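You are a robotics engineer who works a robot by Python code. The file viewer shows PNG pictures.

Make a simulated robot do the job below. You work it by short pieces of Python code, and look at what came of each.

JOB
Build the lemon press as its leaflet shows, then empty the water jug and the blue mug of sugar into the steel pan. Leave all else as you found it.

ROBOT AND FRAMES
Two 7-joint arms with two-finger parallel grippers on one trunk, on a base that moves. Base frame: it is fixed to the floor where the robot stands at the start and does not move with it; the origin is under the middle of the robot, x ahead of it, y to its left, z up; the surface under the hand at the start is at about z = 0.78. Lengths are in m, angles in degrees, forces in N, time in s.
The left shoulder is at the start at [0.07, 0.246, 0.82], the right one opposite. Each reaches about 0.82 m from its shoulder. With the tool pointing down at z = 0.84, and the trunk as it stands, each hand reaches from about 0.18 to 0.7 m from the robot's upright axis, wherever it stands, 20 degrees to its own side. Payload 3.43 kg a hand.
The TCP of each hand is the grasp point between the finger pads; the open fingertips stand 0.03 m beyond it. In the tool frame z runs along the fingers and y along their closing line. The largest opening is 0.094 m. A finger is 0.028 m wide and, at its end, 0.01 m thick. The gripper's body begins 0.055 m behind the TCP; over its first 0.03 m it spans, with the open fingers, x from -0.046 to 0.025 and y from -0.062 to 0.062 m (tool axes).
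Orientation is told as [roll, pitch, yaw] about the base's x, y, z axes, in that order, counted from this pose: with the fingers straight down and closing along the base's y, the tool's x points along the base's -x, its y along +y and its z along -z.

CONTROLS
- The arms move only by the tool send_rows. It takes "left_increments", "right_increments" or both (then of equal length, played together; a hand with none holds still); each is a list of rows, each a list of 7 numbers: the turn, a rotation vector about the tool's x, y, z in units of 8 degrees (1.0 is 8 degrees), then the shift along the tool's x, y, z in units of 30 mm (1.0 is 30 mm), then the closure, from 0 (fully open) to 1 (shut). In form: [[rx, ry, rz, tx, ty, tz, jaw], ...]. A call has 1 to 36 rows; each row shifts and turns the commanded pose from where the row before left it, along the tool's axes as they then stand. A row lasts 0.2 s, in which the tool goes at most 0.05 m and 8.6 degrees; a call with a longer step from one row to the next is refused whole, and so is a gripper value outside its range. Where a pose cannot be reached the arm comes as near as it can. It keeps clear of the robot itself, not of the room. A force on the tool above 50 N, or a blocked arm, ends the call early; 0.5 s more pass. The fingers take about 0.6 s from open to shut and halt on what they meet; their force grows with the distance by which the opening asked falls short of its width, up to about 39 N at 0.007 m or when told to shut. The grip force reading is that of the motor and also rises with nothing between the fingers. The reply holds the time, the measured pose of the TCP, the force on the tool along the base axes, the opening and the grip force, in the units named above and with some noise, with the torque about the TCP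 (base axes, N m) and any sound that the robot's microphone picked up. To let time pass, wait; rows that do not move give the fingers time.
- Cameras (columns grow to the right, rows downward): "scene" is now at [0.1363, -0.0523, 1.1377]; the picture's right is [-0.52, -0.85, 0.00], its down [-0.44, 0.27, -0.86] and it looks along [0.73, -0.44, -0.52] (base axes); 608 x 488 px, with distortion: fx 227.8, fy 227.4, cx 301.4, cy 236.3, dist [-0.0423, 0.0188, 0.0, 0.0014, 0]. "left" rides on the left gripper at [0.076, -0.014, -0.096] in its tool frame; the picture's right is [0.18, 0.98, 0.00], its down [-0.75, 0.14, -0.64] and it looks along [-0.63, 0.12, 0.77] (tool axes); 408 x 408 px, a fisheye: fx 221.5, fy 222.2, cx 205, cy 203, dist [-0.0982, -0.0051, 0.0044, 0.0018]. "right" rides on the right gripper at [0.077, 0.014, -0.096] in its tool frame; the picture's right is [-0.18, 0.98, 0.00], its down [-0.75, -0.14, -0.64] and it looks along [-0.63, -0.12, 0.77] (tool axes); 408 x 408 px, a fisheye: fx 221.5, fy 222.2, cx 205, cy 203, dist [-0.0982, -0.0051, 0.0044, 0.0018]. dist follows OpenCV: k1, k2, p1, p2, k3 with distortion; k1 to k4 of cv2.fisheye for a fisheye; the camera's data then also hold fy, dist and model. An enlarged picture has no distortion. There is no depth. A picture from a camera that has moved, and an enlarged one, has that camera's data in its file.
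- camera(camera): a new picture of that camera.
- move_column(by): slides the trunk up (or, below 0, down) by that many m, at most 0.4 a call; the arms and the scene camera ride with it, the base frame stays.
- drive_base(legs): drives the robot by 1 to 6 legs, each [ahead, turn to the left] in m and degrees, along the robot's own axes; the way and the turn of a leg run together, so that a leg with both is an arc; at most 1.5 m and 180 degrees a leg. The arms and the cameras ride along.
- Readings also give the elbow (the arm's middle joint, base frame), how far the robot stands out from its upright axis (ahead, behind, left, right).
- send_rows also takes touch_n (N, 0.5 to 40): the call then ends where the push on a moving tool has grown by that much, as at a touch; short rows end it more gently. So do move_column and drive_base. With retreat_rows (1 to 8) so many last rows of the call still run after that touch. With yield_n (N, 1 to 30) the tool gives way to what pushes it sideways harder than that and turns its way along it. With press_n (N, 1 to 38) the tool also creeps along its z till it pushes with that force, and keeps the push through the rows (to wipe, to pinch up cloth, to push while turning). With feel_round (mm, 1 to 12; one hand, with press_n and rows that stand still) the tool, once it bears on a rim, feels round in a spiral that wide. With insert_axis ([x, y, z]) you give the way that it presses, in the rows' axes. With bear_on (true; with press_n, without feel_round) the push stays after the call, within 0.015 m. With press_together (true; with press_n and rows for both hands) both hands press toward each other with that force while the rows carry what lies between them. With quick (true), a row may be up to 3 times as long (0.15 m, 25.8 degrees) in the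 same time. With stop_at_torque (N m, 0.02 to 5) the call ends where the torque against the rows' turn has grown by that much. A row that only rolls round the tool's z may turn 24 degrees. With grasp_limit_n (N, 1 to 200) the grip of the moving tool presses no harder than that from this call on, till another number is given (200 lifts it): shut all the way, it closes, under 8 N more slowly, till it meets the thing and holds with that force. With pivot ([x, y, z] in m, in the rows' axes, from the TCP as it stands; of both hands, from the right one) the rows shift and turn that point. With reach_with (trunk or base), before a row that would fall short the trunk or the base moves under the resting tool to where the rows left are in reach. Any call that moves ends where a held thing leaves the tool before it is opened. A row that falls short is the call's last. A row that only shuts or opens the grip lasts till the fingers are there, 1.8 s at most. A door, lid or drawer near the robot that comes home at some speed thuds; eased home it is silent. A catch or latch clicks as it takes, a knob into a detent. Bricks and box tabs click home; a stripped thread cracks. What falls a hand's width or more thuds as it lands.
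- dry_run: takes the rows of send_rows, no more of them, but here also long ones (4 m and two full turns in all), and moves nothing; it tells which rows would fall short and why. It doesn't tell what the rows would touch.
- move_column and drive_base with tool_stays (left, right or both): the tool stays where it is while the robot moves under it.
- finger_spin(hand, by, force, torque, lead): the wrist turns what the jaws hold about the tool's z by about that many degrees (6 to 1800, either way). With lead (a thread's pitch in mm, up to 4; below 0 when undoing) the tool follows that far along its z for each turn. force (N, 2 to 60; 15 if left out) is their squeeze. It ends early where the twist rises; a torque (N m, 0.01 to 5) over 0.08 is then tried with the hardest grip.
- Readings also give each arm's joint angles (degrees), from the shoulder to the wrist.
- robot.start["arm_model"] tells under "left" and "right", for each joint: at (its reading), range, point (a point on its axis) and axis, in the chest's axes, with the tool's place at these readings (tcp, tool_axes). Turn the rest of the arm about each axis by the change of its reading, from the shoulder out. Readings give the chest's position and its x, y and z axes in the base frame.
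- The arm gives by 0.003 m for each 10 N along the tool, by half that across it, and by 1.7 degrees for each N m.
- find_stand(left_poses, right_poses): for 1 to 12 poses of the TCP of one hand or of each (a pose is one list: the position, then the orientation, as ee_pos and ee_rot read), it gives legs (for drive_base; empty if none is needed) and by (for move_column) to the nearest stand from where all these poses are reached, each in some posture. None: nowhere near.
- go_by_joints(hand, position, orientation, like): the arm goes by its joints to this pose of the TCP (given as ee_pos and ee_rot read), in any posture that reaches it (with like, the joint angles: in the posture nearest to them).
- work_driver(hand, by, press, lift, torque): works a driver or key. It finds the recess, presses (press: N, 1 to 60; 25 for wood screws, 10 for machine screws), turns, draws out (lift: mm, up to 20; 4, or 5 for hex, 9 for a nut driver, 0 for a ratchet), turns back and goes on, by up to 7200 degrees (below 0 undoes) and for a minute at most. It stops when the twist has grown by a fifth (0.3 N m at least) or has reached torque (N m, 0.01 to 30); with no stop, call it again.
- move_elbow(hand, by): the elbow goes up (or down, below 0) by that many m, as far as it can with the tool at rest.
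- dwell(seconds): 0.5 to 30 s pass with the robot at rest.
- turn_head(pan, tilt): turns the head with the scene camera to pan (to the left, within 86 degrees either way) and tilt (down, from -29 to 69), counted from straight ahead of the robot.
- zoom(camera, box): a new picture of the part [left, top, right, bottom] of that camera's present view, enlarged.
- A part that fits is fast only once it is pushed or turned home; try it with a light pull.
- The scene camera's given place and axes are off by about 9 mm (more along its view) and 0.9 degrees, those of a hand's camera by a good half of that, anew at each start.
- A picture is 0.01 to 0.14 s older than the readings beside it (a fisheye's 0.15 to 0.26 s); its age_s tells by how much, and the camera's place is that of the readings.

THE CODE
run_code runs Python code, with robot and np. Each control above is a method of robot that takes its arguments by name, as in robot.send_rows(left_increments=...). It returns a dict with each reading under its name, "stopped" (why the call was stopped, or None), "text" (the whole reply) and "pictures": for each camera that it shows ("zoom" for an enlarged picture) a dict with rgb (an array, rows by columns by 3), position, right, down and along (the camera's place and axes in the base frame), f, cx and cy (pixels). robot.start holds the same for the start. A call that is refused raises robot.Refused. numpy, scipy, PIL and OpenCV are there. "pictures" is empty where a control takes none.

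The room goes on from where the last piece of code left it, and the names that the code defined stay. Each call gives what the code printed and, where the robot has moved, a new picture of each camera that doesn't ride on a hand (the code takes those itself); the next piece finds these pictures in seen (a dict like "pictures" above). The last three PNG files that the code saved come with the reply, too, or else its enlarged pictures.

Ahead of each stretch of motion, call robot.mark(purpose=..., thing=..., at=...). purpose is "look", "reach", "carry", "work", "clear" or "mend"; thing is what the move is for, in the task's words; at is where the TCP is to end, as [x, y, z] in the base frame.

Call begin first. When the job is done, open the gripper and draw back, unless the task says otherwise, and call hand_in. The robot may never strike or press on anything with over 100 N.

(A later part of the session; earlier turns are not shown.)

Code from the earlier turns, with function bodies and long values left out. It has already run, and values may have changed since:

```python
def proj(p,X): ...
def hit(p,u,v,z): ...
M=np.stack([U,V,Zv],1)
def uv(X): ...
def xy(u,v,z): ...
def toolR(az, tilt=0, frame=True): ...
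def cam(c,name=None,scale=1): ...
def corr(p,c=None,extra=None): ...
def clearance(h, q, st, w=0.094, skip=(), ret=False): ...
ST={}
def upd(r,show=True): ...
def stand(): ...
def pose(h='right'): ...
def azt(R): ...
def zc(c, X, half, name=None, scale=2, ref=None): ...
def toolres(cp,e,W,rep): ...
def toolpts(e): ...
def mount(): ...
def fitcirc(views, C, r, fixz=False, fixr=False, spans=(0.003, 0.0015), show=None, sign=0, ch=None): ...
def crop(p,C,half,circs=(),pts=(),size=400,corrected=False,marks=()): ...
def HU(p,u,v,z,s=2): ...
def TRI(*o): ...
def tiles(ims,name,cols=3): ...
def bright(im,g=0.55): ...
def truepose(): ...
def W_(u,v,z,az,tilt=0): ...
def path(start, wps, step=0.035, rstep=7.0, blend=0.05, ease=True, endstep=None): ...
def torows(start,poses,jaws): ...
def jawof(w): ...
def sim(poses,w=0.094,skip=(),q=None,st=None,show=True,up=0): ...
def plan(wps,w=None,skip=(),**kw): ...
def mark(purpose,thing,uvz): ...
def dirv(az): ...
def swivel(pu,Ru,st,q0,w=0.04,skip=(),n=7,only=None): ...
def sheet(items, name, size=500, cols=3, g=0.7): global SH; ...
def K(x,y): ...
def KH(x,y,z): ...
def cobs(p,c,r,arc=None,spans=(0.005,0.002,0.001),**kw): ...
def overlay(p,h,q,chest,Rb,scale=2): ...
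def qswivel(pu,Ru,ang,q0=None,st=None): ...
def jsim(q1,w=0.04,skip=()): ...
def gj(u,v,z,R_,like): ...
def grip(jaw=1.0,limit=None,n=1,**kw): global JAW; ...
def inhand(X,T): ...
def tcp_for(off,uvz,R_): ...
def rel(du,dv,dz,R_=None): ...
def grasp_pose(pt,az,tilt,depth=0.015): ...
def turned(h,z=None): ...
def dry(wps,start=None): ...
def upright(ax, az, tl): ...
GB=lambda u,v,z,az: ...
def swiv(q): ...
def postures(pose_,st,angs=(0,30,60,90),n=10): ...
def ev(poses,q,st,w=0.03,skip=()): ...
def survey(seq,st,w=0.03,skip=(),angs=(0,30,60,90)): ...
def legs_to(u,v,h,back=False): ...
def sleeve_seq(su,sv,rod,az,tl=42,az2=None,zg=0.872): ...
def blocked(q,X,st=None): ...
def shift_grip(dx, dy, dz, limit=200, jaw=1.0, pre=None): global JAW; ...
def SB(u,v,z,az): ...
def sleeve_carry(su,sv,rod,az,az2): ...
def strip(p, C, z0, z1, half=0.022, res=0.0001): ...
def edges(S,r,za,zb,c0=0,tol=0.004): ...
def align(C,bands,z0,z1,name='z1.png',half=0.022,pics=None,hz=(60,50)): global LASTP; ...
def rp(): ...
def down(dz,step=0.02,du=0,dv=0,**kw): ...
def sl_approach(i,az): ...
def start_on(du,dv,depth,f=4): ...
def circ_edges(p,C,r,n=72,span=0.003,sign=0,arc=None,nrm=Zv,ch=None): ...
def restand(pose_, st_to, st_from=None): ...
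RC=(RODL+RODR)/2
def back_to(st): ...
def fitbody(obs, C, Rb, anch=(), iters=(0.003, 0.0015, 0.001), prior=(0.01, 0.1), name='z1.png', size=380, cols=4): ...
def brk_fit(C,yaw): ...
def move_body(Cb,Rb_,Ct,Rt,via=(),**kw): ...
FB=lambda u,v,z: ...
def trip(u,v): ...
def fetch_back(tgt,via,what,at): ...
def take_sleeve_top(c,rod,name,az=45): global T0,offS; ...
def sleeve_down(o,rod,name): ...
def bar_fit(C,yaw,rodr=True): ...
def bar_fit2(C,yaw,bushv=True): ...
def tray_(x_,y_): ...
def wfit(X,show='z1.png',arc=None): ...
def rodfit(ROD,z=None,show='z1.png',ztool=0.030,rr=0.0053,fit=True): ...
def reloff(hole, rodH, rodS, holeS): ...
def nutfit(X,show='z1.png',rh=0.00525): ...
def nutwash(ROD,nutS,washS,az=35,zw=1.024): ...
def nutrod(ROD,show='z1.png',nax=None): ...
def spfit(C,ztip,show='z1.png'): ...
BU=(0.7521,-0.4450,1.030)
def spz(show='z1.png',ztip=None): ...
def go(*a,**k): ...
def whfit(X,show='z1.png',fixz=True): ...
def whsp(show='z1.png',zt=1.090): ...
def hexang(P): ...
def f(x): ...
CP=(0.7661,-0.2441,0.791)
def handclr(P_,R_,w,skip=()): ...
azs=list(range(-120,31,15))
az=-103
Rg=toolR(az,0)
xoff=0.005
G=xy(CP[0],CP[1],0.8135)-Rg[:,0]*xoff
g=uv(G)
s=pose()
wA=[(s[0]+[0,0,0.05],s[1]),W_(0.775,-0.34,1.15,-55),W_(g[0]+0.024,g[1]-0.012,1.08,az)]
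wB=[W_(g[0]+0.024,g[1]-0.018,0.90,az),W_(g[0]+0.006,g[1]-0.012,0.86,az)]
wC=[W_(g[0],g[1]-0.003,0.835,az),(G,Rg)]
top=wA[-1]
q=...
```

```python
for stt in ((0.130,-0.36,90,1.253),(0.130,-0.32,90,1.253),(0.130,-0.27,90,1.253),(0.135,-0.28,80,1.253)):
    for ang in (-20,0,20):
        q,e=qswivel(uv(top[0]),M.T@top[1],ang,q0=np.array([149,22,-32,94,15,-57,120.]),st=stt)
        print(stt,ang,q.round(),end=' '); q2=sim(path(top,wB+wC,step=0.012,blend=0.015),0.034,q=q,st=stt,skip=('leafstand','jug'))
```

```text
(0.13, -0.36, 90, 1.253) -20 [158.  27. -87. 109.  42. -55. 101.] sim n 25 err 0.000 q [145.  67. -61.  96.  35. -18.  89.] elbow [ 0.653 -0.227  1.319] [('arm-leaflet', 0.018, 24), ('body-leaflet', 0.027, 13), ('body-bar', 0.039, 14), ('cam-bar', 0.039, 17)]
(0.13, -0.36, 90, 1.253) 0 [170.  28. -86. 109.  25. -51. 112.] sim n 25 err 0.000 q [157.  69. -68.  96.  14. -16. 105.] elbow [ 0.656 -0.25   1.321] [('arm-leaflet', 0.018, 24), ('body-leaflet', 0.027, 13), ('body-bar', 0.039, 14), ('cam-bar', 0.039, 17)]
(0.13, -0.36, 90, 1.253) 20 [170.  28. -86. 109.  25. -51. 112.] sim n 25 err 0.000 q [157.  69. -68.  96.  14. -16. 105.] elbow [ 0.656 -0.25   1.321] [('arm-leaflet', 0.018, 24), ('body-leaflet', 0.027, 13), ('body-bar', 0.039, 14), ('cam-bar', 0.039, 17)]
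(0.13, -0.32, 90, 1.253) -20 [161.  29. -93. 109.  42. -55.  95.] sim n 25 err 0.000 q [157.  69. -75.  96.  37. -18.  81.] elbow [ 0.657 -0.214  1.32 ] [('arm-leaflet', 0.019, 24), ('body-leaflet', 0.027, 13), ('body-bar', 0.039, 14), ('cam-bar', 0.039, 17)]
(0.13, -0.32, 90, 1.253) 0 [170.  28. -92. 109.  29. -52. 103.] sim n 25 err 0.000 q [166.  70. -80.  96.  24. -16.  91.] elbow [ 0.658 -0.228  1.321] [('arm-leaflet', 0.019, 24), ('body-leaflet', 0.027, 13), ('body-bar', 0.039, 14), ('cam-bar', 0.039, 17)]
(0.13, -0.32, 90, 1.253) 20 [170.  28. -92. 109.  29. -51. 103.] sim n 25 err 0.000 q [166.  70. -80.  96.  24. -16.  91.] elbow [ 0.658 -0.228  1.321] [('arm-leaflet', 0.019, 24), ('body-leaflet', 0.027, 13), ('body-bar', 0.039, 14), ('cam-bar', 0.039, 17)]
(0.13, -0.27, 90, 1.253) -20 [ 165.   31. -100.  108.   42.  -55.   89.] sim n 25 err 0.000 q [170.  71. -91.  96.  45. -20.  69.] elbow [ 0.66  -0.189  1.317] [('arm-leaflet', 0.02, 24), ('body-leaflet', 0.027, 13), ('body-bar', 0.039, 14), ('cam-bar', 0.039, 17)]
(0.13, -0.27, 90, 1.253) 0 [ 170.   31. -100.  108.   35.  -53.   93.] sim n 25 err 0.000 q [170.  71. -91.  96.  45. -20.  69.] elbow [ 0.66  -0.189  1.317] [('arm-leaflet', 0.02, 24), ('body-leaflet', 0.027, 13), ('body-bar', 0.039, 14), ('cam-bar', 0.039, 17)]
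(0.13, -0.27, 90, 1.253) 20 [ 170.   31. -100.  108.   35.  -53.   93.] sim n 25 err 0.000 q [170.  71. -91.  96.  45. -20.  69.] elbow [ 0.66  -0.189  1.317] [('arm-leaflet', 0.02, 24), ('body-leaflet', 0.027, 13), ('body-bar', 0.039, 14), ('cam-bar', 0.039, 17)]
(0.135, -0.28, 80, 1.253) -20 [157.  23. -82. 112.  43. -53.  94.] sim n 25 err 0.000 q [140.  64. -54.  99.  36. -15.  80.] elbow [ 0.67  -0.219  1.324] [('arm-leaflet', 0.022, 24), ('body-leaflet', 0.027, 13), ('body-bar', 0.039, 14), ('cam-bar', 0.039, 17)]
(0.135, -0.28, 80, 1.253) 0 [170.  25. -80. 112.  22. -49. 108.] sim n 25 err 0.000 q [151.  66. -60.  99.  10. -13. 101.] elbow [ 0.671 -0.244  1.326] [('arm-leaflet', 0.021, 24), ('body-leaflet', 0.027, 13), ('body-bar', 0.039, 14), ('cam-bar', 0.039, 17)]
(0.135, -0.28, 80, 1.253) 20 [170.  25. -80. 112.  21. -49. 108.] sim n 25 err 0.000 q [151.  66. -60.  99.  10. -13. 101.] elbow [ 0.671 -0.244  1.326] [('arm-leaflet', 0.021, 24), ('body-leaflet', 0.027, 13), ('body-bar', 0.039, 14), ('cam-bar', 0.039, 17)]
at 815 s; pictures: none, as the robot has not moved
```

```python
STJ=(0.133,-0.215,66,1.253)
top=W_(g[0]+0.024,g[1]-0.012,1.14,az)
car=restand(top,STJ); print(uv(car[0]),azt(car[1]))
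s=pose()
w0=[(s[0]+[0,0,0.045],s[1]),car]
q=plan(w0,w=0.06,skip=('wheel','spindle'),blend=0.02)
q2=sim(path(top,wB+wC,step=0.012,blend=0.015),0.034,q=q,st=STJ,skip=('leafstand',))
q3=sim(path(wC[-1],[wC[0]]+wB[::-1]+[W_(g[0]+0.024,g[1]-0.018,1.10,az),W_(0.76,-0.40,1.155,-40),W_(*BU[:2],1.13,-20)]),0.022,q=q2,st=STJ,skip=('leafstand','wheel','spindle'))
q4=sim(path(W_(*BU[:2],1.13,-20),[W_(*BU[:2],1.17,-20),W_(0.90,-0.27,1.10,30),W_(0.942,-0.246,1.0,45),W_(0.942,-0.246,0.90,45)]),0.03,q=q3,st=STJ,skip=('jug','wheel','spindle'))
```

```text
[ 0.7838 -0.4924  1.14  ] [-101.3387    0.        0.    ]
sim n 19 err 0.000 q [138.   7. -80. 110.  67. -75.  89.] elbow [ 0.514 -0.338  1.459] [('fing-nuts', 0.055, 0), ('fing-rodL', 0.057, 0), ('fing-rodR', 0.058, 0), ('fing-bar', 0.058, 0)]
dry: every row is in reach
sim n 30 err 0.000 q [108.  38. -39.  99.  85. -32.  56.] elbow [ 0.649 -0.134  1.297] [('cam-jug', 0.01, 29), ('arm-leaflet', 0.018, 29), ('body-jug', 0.019, 28), ('body-leaflet', 0.027, 18)]
sim n 23 err 0.000 q [160.  24. -98. 107.  46. -64. -12.] elbow [ 0.553 -0.236  1.491] [('cam-jug', 0.015, 0), ('body-jug', 0.02, 1), ('arm-leaflet', 0.022, 0), ('body-leaflet', 0.027, 5)]
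sim n 17 err 0.000 q [114.  57. -33.  56.  31. -57. -37.] elbow [ 0.674 -0.223  1.29 ] [('body-back', 0.018, 13), ('cam-back', 0.033, 12), ('arm-back', 0.035, 16), ('fing-back', 0.049, 16)]
at 815 s; pictures: scene
```

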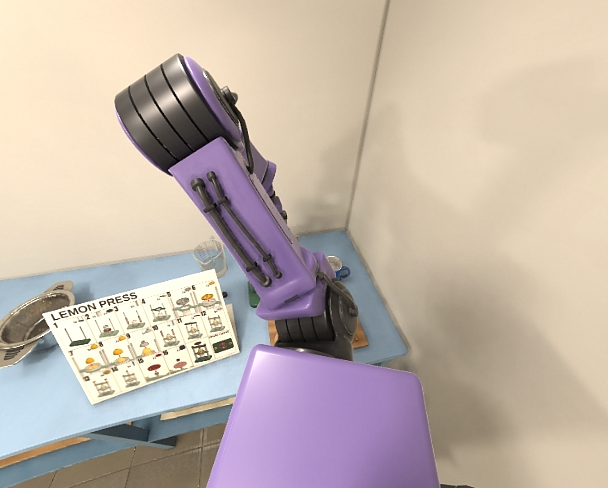

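```python
az=-98; Rg=toolR(az,0); G=xy(CP[0],CP[1],0.8135)-Rg[:,0]*xoff; g=uv(G)
top=W_(g[0]+0.024,g[1]-0.012,1.14,az); car=restand(top,STJ)
mark('clear','hand wheel',(BU[0],BU[1],1.148))
r=robot.send_rows(right_increments=[[0,0,0,0,0,-0.0028/0.03,1.0],[0,0,0,0,0,0,0.0]]); JAW=0.0; upd(r)
assert ST['right_width']>0.093
s=pose()
go([(s[0]+[0,0,0.045],s[1]),car],jaw=jawof(0.036),jspan=(0.4,0.9),blend=0.02,start=s,rstep=8)
WHL=zc('right',xy(*BU[:2],1.08),60,'z3.png',2)
mark('reach','black cap',g)
lg=legs_to(*STJ[:3]); print(lg); upd(robot.drive_base(legs=lg))
wB=[W_(g[0]+0.024,g[1]-0.018,0.90,az)]
q=plan(wB,w=0.036,skip=('leafstand',))
sim(path(wB[-1],[W_(g[0]+0.006,g[1]-0.012,0.86,az),W_(g[0],g[1]-0.003,0.835,az),(G,Rg)],step=0.012),0.036,q=q,skip=('leafstand',))
```

```text
t 815.9 uvz [ 0.7511 -0.4452  1.1003] az,tilt,roll [ 3.8  0.5 -0.1] F [-1.4  0.1  0.1] T [-0.    0.01 -0.01] w 0.0939 g 0.0
   q [150.1, 6.0, -64.9, 118.2, 48.5, -55.8, -7.8] elbow [ 0.493 -0.374  1.495] stand [ 0.127 -0.466 67.661  1.253]
   > right joints allow a turn about the tool's z of: [190.0, -190.0]
   > stops so far: 1, the hardest at 60 N
t 819.5 uvz [ 0.7867 -0.4902  1.1387] az,tilt,roll [-96.1  -0.3  -0.2] F [ 0.4 -0.5 -0.2] T [-0.03 -0.    0.02] w 0.0361 g 0.1
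   q [138.6, 7.5, -79.2, 109.4, 66.0, -74.5, 84.0] elbow [ 0.519 -0.34   1.462] stand [ 0.129 -0.465 67.661  1.254]
   > right joints allow a turn about the tool's z of: [90.0, -280.0]
   > stops so far: 1, the hardest at 60 N
   true [ 0.7867 -0.4922  1.139 ] [-96.22  -0.13  -0.31] miss mm [ 2.5  0.3 -1. ]
[[0, 21.445613320730274], [0.24972722255262852, 0], [0, -23.106952153352978]]
t 824.2 uvz [ 0.7906 -0.2589  1.1386] az,tilt,roll [-98.   -0.2  -0.4] F [ 0.6  0.4 -0.8] T [0.   0.02 0.01] w 0.0361 g 0.0
   q [138.7, 7.5, -79.1, 109.4, 65.8, -74.4, 84.1] elbow [ 0.527 -0.102  1.462] stand [ 0.135 -0.214 65.98   1.254]
   > stops so far: 1, the hardest at 60 N
sim n 10 err 0.000 q [120.  32. -53. 104.  77. -42.  60.] elbow [ 0.634 -0.13   1.354] [('body-leaflet', 0.029, 7), ('fing-jug', 0.034, 8), ('body-bar', 0.037, 8), ('body-nuts', 0.039, 7)]
dry: every row is in reach
sim n 10 err 0.000 q [109.  40. -38.  99.  82. -30.  51.] elbow [ 0.654 -0.142  1.302] [('cam-jug', 0.016, 9), ('body-jug', 0.017, 3), ('arm-leaflet', 0.019, 9), ('fing-jug', 0.036, 0)]
at 824 s; pictures: scene, z3.png
```

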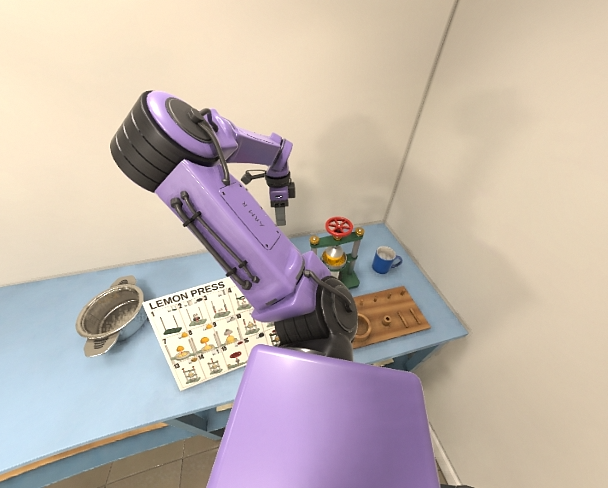

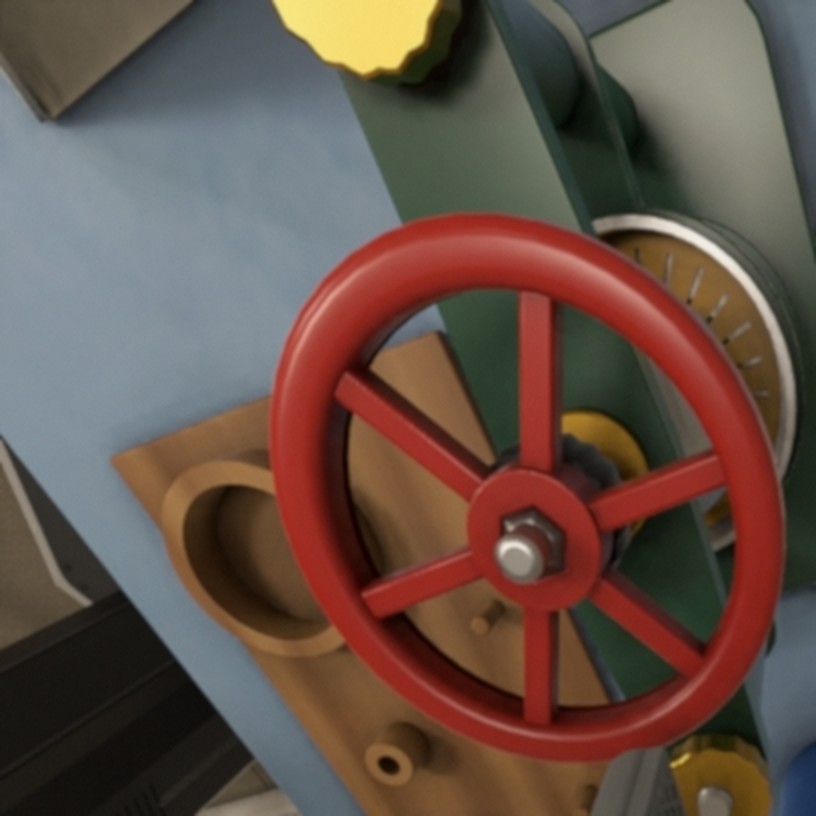

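```python
PRS=zc('scene',xy(*RC,0.98),50,'z3.png',2)
go(wB,step=0.035,endstep=0.008)
q=np.array(ST['right_joint angles']); print([(round(c[0],3),c[1],c[2]) for c in clearance('right',q,stand(),0.036)[:6]])
kr=zc('right',xy(*CP),40); T=truepose()
a,rc=fitcirc([kr],CP,0.0092,fixz=True,spans=(0.003,0.0015,0.001))
sheet([(kr,CP,0.03,[(*a,rc)])],'z1.png',size=600,cols=1,g=0.5)
cam('right','z2.png',2)
sim(path(pose(),[W_(g[0]+0.006,g[1]-0.012,0.86,az),W_(g[0],g[1]-0.003,0.835,az),(G,Rg)],step=0.012),0.036,skip=('leafstand',))
```

```text
t 826.7 uvz [ 0.7865 -0.2664  0.9005] az,tilt,roll [-98.    0.1   0. ] F [ 0.4 -0.3  0.3] T [-0.01  0.01  0.01] w 0.0361 g 0.0
   q [119.8, 32.0, -53.4, 104.1, 77.6, -41.7, 59.4] elbow [ 0.633 -0.129  1.352] stand [ 0.134 -0.214 65.976  1.254]
   > right joints allow a turn about the tool's z of: [110.0, -300.0]
   > stops so far: 1, the hardest at 60 N
   true [ 0.7876 -0.2675  0.9009] [-97.84   0.02  -0.01] miss mm [-1.8 -0.5  0.9]
[(np.float64(0.034), 'body', 'leaflet'), (np.float64(0.036), 'fing', 'jug'), (np.float64(0.038), 'body', 'bar'), (np.float64(0.04), 'cam', 'nuts'), (np.float64(0.041), 'cam', 'bar'), (np.float64(0.042), 'arm', 'nuts')]
circle [ 0.7669 -0.2429  0.791 ] dia 0.0189 n [68] med mm 0.11 inl 0.91
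sim n 10 err 0.000 q [109.  39. -38.  99.  82. -30.  51.] elbow [ 0.653 -0.141  1.301] [('cam-jug', 0.016, 9), ('body-jug', 0.017, 4), ('arm-leaflet', 0.019, 9), ('body-leaflet', 0.034, 0)]
at 827 s; pictures: scene, z3.png, z1.png, z2.png
```

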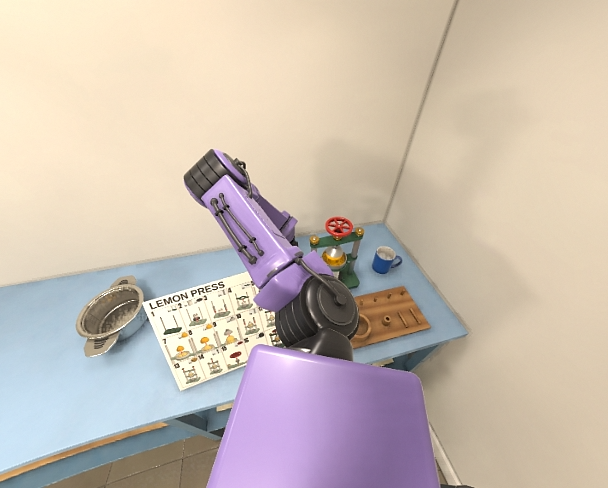

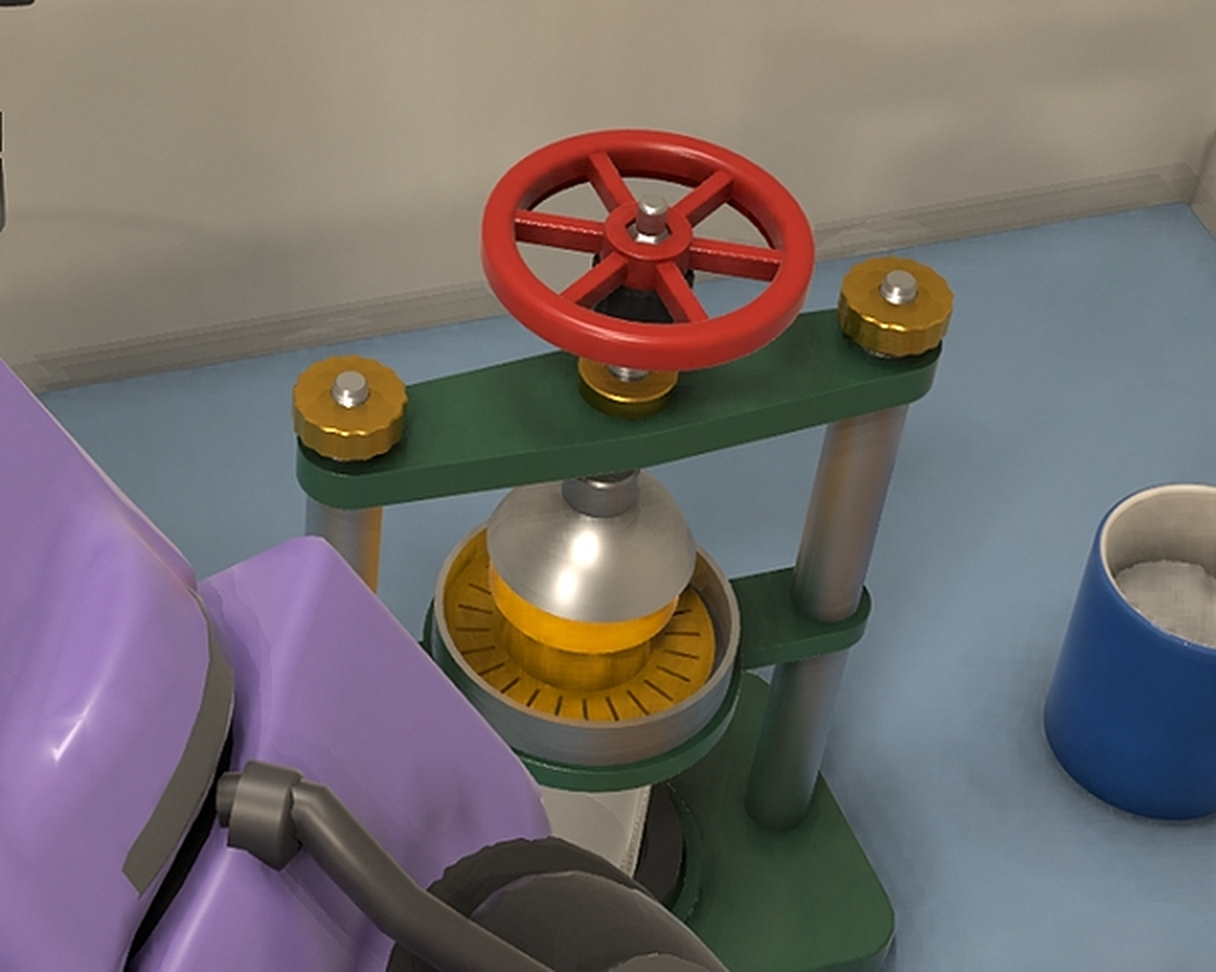

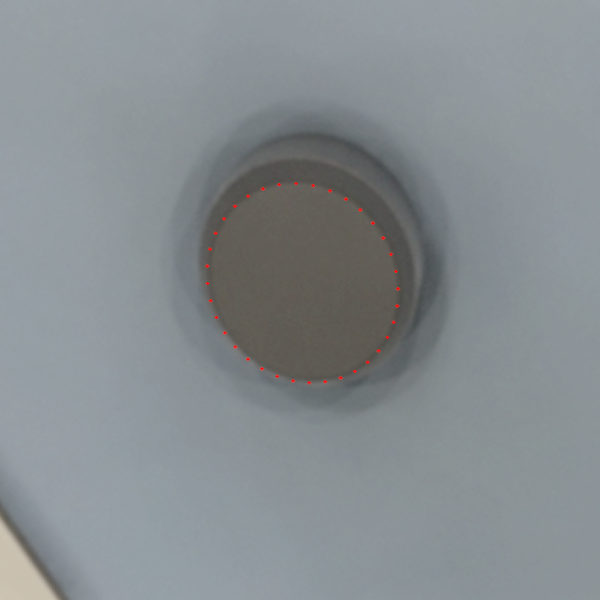

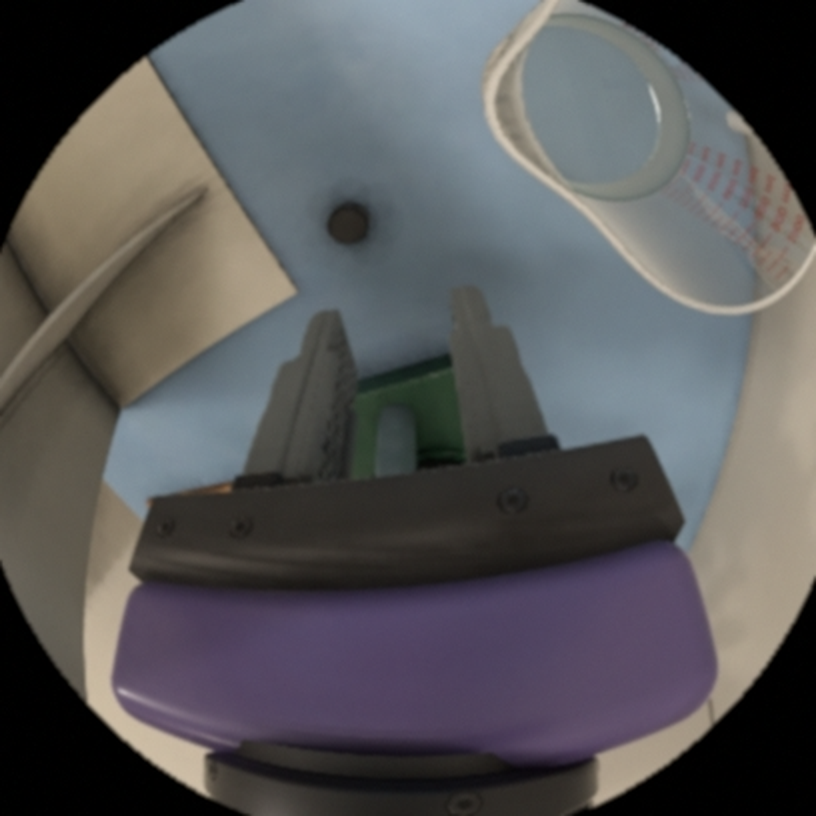

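```python
p_=cam('right'); print('spout',uv(hit(corr(p_),243,46,0.915)))
CP=(0.7666,-0.2433,0.791); xoff=0.004
G=xy(CP[0],CP[1],0.8135)-Rg[:,0]*xoff; g=uv(G)
go([W_(g[0]+0.005,g[1]-0.013,0.862,az),W_(g[0],g[1]-0.003,0.835,az),(G,Rg)],step=0.015,blend=0.012,endstep=0.003,hold=1)
def capfit(X,show='z1.png'):
    kr=zc('right',xy(*X),40); T=truepose()
    a,rc=fitcirc([kr],X,0.0094,fixz=True,fixr=True,spans=(0.003,0.0015,0.001)); a2,rc=fitcirc([kr],a,0.0094,fixr=True,spans=(0.001,0.001))
    print('inhand',inhand(xy(*a),T).round(4),inhand(xy(*a2),T).round(4))
    sheet([(kr,X,0.025,[(*a,rc),(a[0],a[1],a[2]-0.004,0.011),(a[0],a[1],a[2]-0.012,0.011)])],show,size=700,cols=1,g=0.5); return a,T,kr
a,T,kr=capfit(CP)
```

```text
spout [ 0.83   -0.1939  0.915 ]
t 828.8 uvz [ 0.7662 -0.2469  0.8134] az,tilt,roll [-98.2   0.1   0.1] F [ 0.3  0.3 -0.1] T [0.02 0.02 0.02] w 0.0361 g 0.0
   q [108.7, 39.1, -37.8, 98.4, 81.8, -29.9, 51.9] elbow [ 0.65  -0.137  1.302] stand [ 0.133 -0.214 65.976  1.254]
   > right joints allow a turn about the tool's z of: [120.0, -330.0]
   > stops so far: 1, the hardest at 60 N
   true [ 0.7652 -0.2481  0.8133] [-98.29   0.08  -0.05] miss mm [-0.9 -0.8 -0.2]
circle [ 0.7661 -0.2431  0.791 ] dia 0.0188 n [71] med mm 0.07 inl 0.99
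circle [ 0.766  -0.2434  0.7906] dia 0.0188 n [71] med mm 0.06 inl 0.99
inhand [0.005  0.0002 0.0223] [0.0048 0.0001 0.0228]
at 829 s; pictures: scene, z1.png
```

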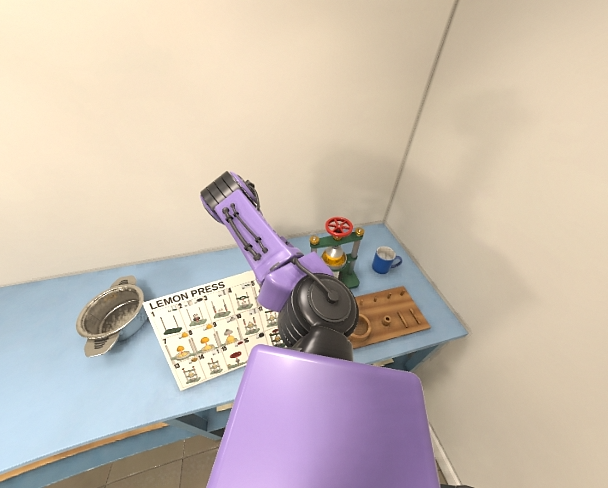

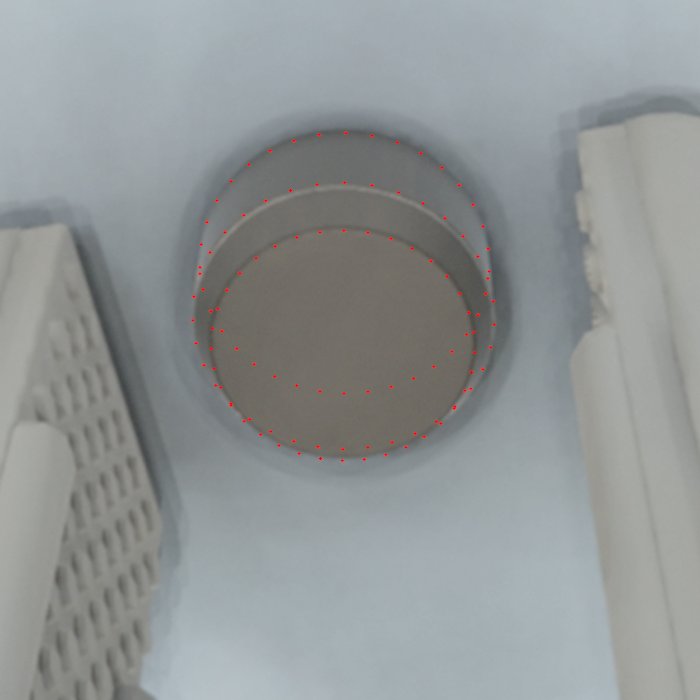

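```python
shift_grip(0,0,0.001,limit=12)
a,T,kr=capfit((a[0],a[1],0.791))
COFF=inhand(xy(*a),T)
```

```text
t 830.7 uvz [ 0.7646 -0.2451  0.8122] az,tilt,roll [-98.5   0.    0. ] F [0.  0.5 0.8] T [-0.02 -0.02  0.01] w 0.0223 g 11.4
   q [108.3, 39.1, -37.4, 98.0, 81.6, -29.9, 52.3] elbow [ 0.654 -0.142  1.302] stand [ 0.133 -0.214 65.976  1.254]
   > right joints allow a turn about the tool's z of: [120.0, -330.0]
   > stops so far: 1, the hardest at 60 N
circle [ 0.7673 -0.2442  0.791 ] dia 0.0188 n [64] med mm 0.21 inl 0.77
circle [ 0.7678 -0.2426  0.7937] dia 0.0188 n [65] med mm 0.23 inl 0.94
inhand [ 0.0025 -0.0001  0.0216] [0.0041 0.0002 0.0189]
at 831 s; pictures: scene, z1.png
```

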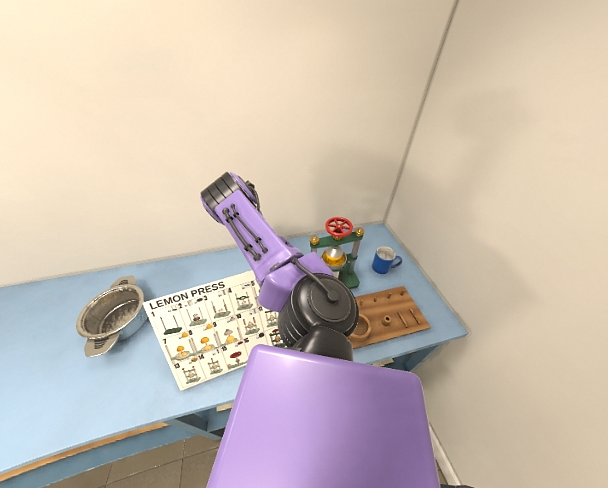

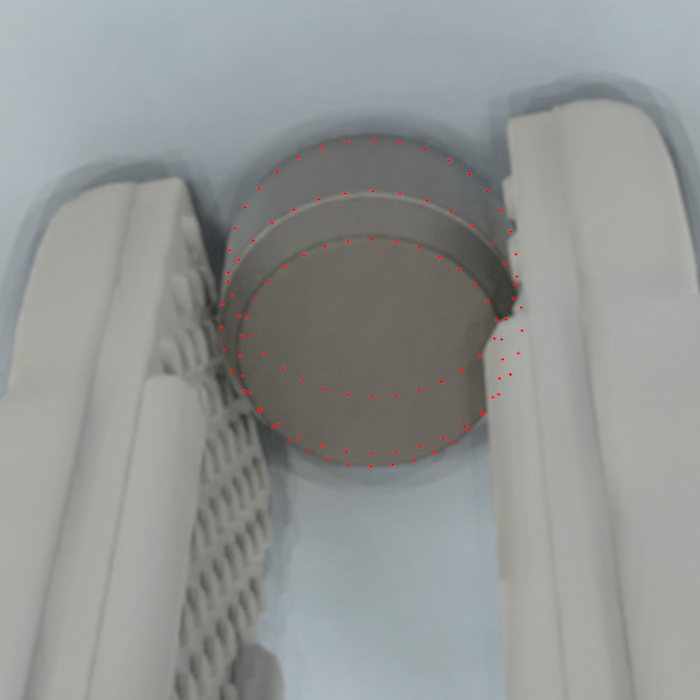

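```python
COFF=np.array([0.003,0,0.021])
mark('carry','black cap',(BU[0],BU[1],1.115))
tg=tcp_for(COFF,(BU[0],BU[1],1.125),toolR(-60,0))
w=[W_(g[0],g[1]-0.004,0.835,az),W_(g[0]+0.006,g[1]-0.014,0.862,az),W_(g[0]+0.022,g[1]-0.018,0.91,az),W_(g[0]+0.022,g[1]-0.02,1.09,az),W_(0.765,-0.36,1.165,-72),tg]
plan(w,w=0.022,skip=('leafstand',),blend=0.012)
go(w,blend=0.012,step=0.03,endstep=0.005,hold=1)
def capsp(show='z1.png',zt=1.092):
    T=truepose(); H=T[0]+T[1]@COFF; C=BU[:2]; b=uv(H)
    pr=zc('right',(H+xy(*C,1.085))/2,42); ps=zc('scene',xy(*C,1.10),38)
    cs=[(*C,zt,0.003),(*C,zt-0.010,0.012),(*b,0.0094),(b[0],b[1],b[2]-0.012,0.011)]
    sheet([(pr,(b+[*C,1.085])/2,0.026,cs),(ps,(*C,1.105),0.04,cs)],show,size=800,cols=2,g=0.55)
    print('cap top',b.round(4)); return b,T,pr,ps
b,T,pr,ps=capsp()
```

```text
sim n 17 err 0.000 q [ 155.   24. -100.  106.   53.  -70.   26.] elbow [ 0.561 -0.216  1.485] [('body-jug', 0.017, 0), ('cam-jug', 0.02, 0), ('fing-wheel', 0.02, 16), ('arm-leaflet', 0.024, 0)]
dry: every row is in reach
t 835.2 uvz [ 0.7524 -0.4461  1.1459] az,tilt,roll [-59.9  -0.2  -0. ] F [ 0.  -0.9 -0.4] T [0.03 0.   0.  ] w 0.0219 g 11.1
   q [155.0, 24.1, -99.9, 106.3, 53.3, -69.8, 25.7] elbow [ 0.556 -0.217  1.487] stand [ 0.133 -0.214 65.976  1.254]
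   > right joints allow a turn about the tool's z of: [150.0, -210.0]
   > stops so far: 1, the hardest at 60 N
   true [ 0.7553 -0.4484  1.1447] [-59.87  -0.17   0.02] miss mm [ 1.7 -0.8 -1.3]
cap top [ 0.7538 -0.4458  1.1237]
at 835 s; pictures: scene, z1.png
```

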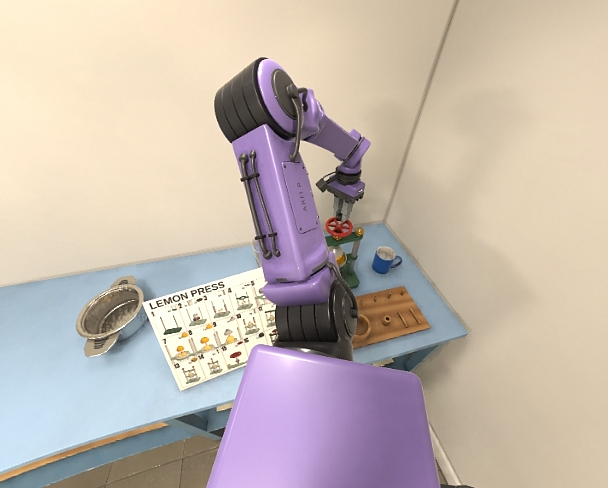

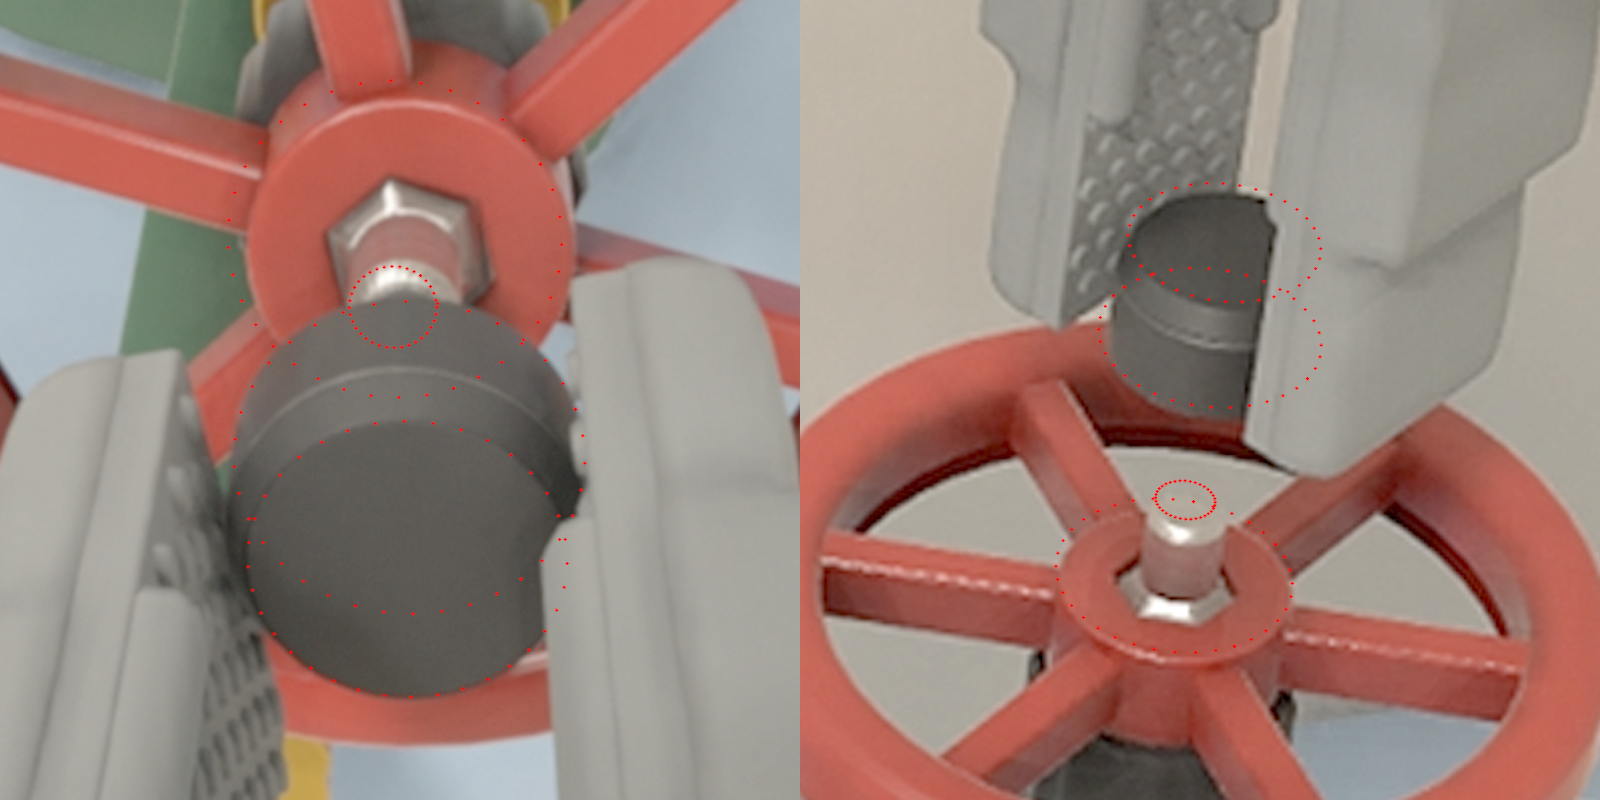

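```python
def caphub(capS,hubS,az=-60):
    a0=az+180-12
    hc,_=fitcirc([(pr,[((a0-85)%360,(a0+85)%360)])],(*BU[:2],1.082),0.0118,fixr=True,fixz=True,spans=(0.003,0.0015,0.0008))
    px=proj(corr(pr),xy(*hc)); print('fixed z',((hc-b)*1e3).round(1))
    return reloff(b,(pr,px[0],px[1]),hubS,capS)
d=caphub(K(1232,248),K(1176,590))
assert np.linalg.norm(d[:2])<0.004
down(-d[2]-0.012-0.010-0.003,step=0.008,du=d[0]*0.85,dv=d[1]*0.85,endstep=0.003,hold=1)
b,T,pr,ps=capsp()
```

```text
circle [ 0.7535 -0.4456  1.082 ] dia 0.0236 n [29] med mm 0.07 inl 0.93
fixed z [ -0.3   0.2 -41.7]
rel mm [  0.   -0.8 -44. ] resid px [ 3.  -1.2]
t 836.7 uvz [ 0.7534 -0.4472  1.1269] az,tilt,roll [-59.9  -0.1  -0.1] F [0.3 0.  0. ] T [-0.05  0.01  0.03] w 0.0219 g 11.1
   q [154.9, 25.9, -98.8, 107.0, 53.2, -66.7, 24.0] elbow [ 0.566 -0.22   1.478] stand [ 0.133 -0.214 65.976  1.254]
   > right joints allow a turn about the tool's z of: [150.0, -200.0]
   > stops so far: 1, the hardest at 60 N
   true [ 0.755  -0.4482  1.1271] [-59.83  -0.17  -0.06] miss mm [ 2.5 -1.5  0.2]
cap top [ 0.7535 -0.4456  1.1061]
at 837 s; pictures: scene, z1.png
```

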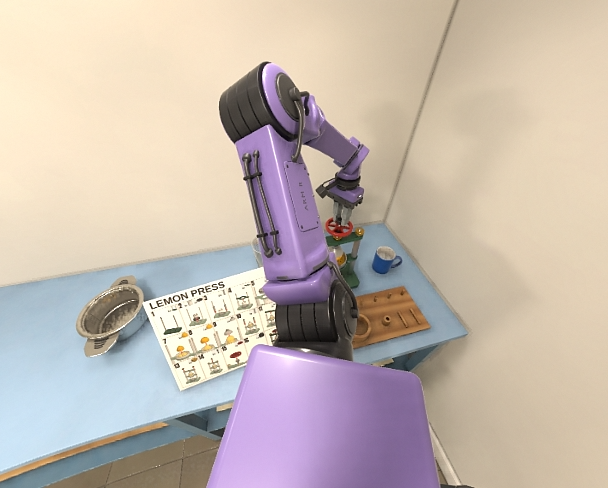

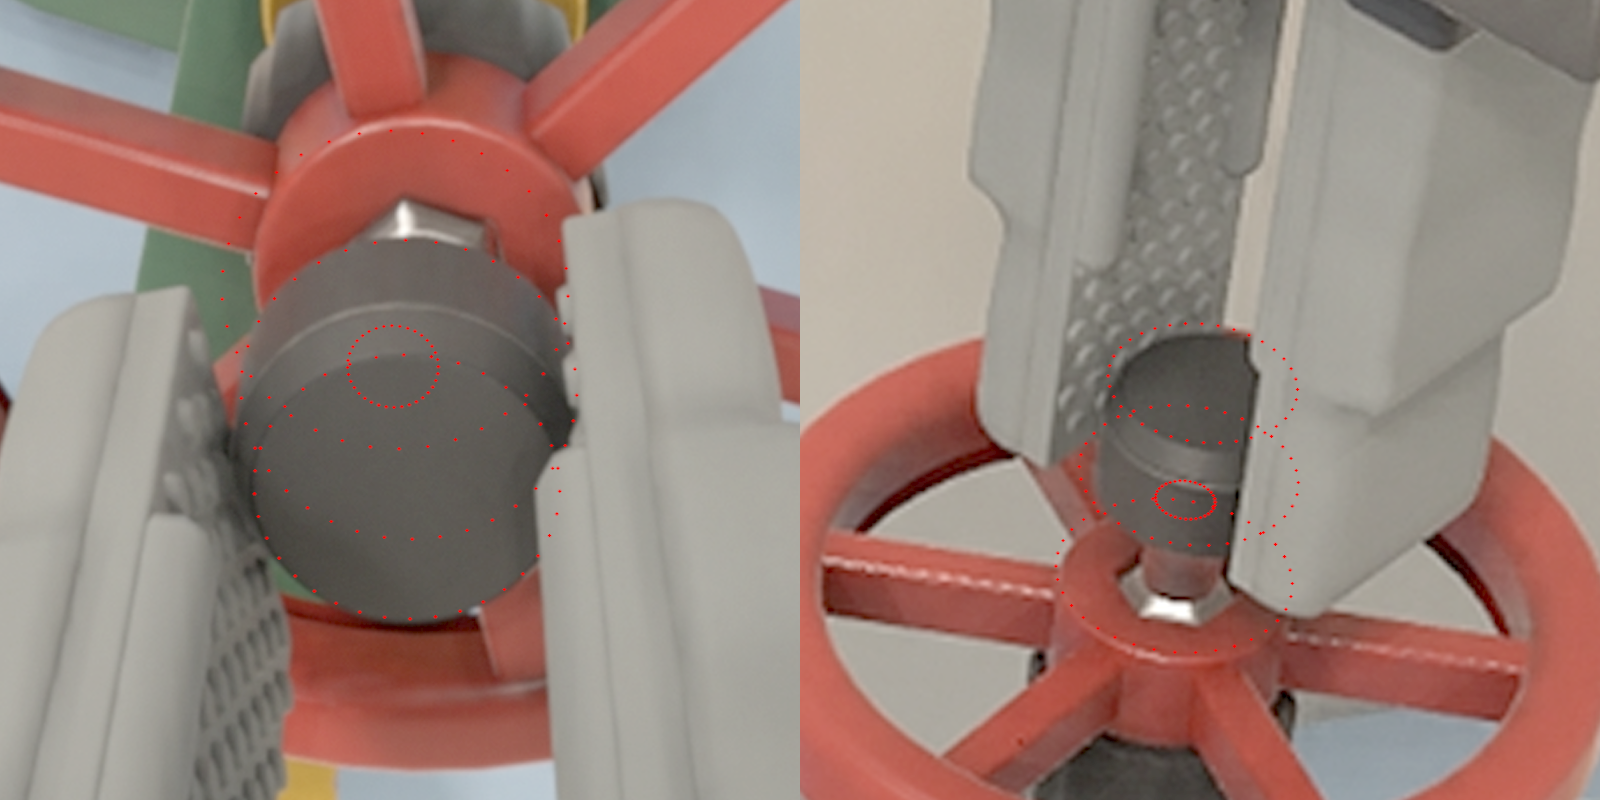

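```python
import inspect
d=caphub(K(1214,389),K(1176,590))
print(d)
```

```text
circle [ 0.7536 -0.4432  1.082 ] dia 0.0236 n [24] med mm 0.10 inl 0.92
fixed z [  0.2   2.4 -24.1]
rel mm [  0.7   1.  -27.2] resid px [-1.2  0.5]
[ 0.0007  0.001  -0.0272]
at 837 s; pictures: none, as the robot has not moved
```

```python
mark('carry','black cap',(0.7535,-0.446,1.115))
s0=pose(); print(uv(s0[0]).round(4), JAW, ST['right_width'])
r=start_on(0.0006,0.0012,0.016,f=4)
print(r['text'])
print(uv(pose()[0]).round(4))
b,T,pr,ps=capsp()
```

```text
[ 0.7534 -0.4472  1.1269] 1.0 0.0219
t 838.3 uvz [ 0.7533 -0.4458  1.1158] az,tilt,roll [-59.9  -0.2  -0.1] F [-0.5 -0.1  1.7] T [ 0.02  0.01 -0.01] w 0.0219 g 11.1
   q [154.8, 26.9, -97.9, 107.3, 53.2, -64.8, 23.2] elbow [ 0.572 -0.223  1.478] stand [ 0.134 -0.214 65.976  1.254]
   STOPPED: stopped in row 5 (right hand): the force on the tool changed by as much as was asked; the commanded pose now lies on the row's line, as far along as the tool got
   > right joints allow a turn about the tool's z of: [150.0, -200.0]
   > stops so far: 1, the hardest at 60 N
   > stopped in row 5 (right hand): the force on the tool changed by as much as was asked; the commanded pose now lies on the row's line, as far along as the tool got
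   true [ 0.7537 -0.4465  1.1158] [-59.89  -0.18  -0.12] miss mm [-0.3 -0.5  4.9]
clock: 838.3
left_ee_pos: [0.1659, 0.3832, 1.4009]
left_ee_rot: [0.0, 0.0, 45.0]
left_force: [0.3, -0.1, -0.4]
left_wrist_torque: [0.03, 0.01, -0.04]
left_width: 0.0942
left_grip_force: 0.1
left_joint angles: [152.6, 28.5, 29.1, 55.3, 91.3, 135.2, 134.4]
left_elbow: [-0.065, 0.1643, 1.4741]
right_ee_pos: [0.5435, -0.6861, 1.1158]
right_ee_rot: [-0.1, 0.2, -80.9]
right_force: [-0.5, 0.1, 1.7]
right_wrist_torque: [0.02, 0.0, -0.01]
right_width: 0.0219
right_grip_force: 11.1
right_joint angles: [154.8, 26.9, -97.9, 107.3, 53.2, -64.8, 23.2]
right_elbow: [0.4536, -0.4132, 1.4784]
right joints allow a turn about the tool's z of: [150.0, -200.0]
trunk travel left (down, up): [-0.834, 0.006]
robot x, y, heading: [0.0487, -0.2461, 44.9]
stands out: [0.589, 0.272, 0.446, 0.713]
chest position: [0.048, -0.2481, 1.2543]
chest axes: [[0.7074, 0.7068, -0.0001], [-0.7068, 0.7074, 0.0001], [0.0001, 0.0, 1.0]]
head pan, tilt: [-80.0, 44.0]
stops so far: 1, the hardest at 60 N
stopped in row 5 (right hand): the force on the tool changed by as much as was asked; the commanded pose now lies on the row's line, as far along as the tool got
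[ 0.7533 -0.4458  1.1158]
cap top [ 0.7521 -0.4438  1.0948]
at 838 s; pictures: scene, z1.png
```

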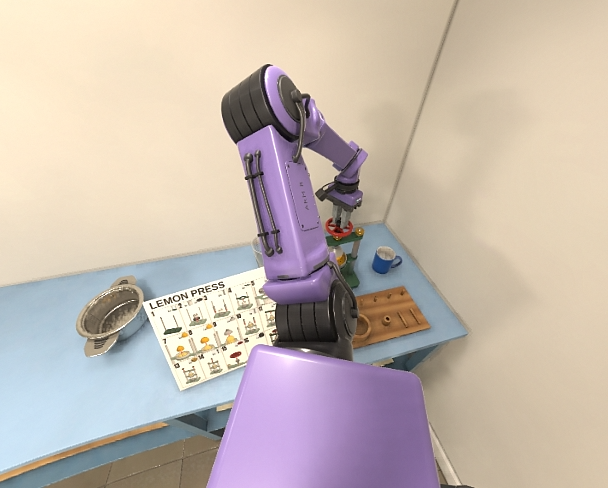

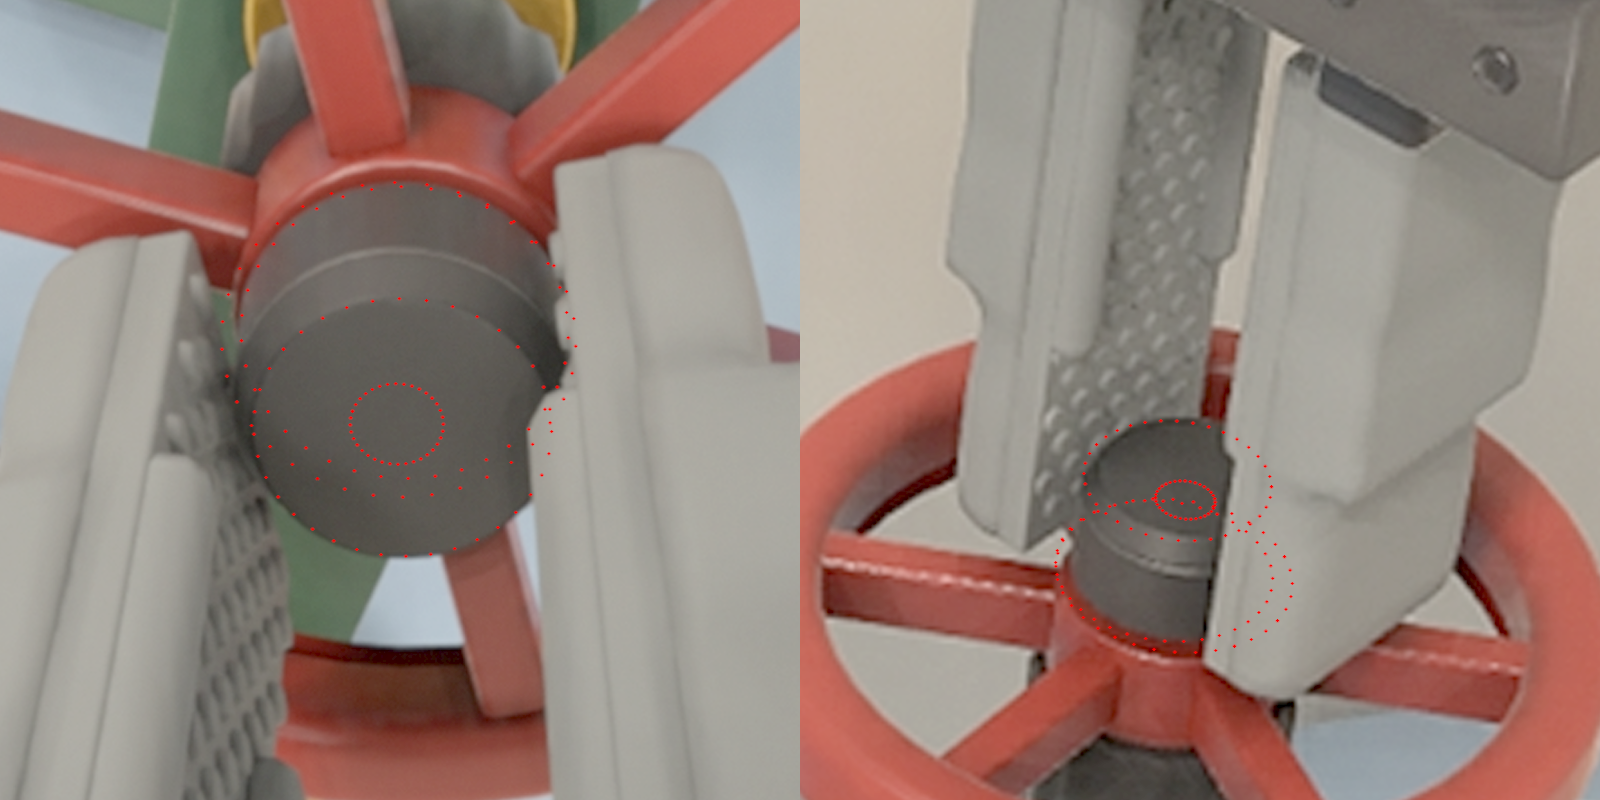

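```python
import glob,os
print(sorted(glob.glob('*.png'))[:80])
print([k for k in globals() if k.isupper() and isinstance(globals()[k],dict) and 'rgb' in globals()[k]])
p=robot.zoom(camera='scene',box=[170,330,270,400])['pictures']['zoom']
from PIL import Image
Image.fromarray(p['rgb']).resize((1000,700)).save('z2.png')
```

```text
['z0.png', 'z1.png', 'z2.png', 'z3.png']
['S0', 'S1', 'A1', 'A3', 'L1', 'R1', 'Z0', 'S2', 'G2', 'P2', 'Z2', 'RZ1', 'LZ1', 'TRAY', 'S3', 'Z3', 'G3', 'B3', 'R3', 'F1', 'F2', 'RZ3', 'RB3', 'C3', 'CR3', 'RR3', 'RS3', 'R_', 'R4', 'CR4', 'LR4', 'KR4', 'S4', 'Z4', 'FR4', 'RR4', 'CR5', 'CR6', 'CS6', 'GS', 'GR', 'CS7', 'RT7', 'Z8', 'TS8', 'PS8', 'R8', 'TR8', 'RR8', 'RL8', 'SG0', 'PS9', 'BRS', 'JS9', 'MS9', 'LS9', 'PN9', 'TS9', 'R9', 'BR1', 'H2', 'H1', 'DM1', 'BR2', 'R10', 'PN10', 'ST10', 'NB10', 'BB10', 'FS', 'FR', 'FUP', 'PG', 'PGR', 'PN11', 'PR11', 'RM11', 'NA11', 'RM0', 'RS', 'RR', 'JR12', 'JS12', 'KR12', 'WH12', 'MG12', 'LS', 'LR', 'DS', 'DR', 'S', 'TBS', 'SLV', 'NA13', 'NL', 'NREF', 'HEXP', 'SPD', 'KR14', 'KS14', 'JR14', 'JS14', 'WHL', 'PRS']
at 838 s; pictures: z2.png
```

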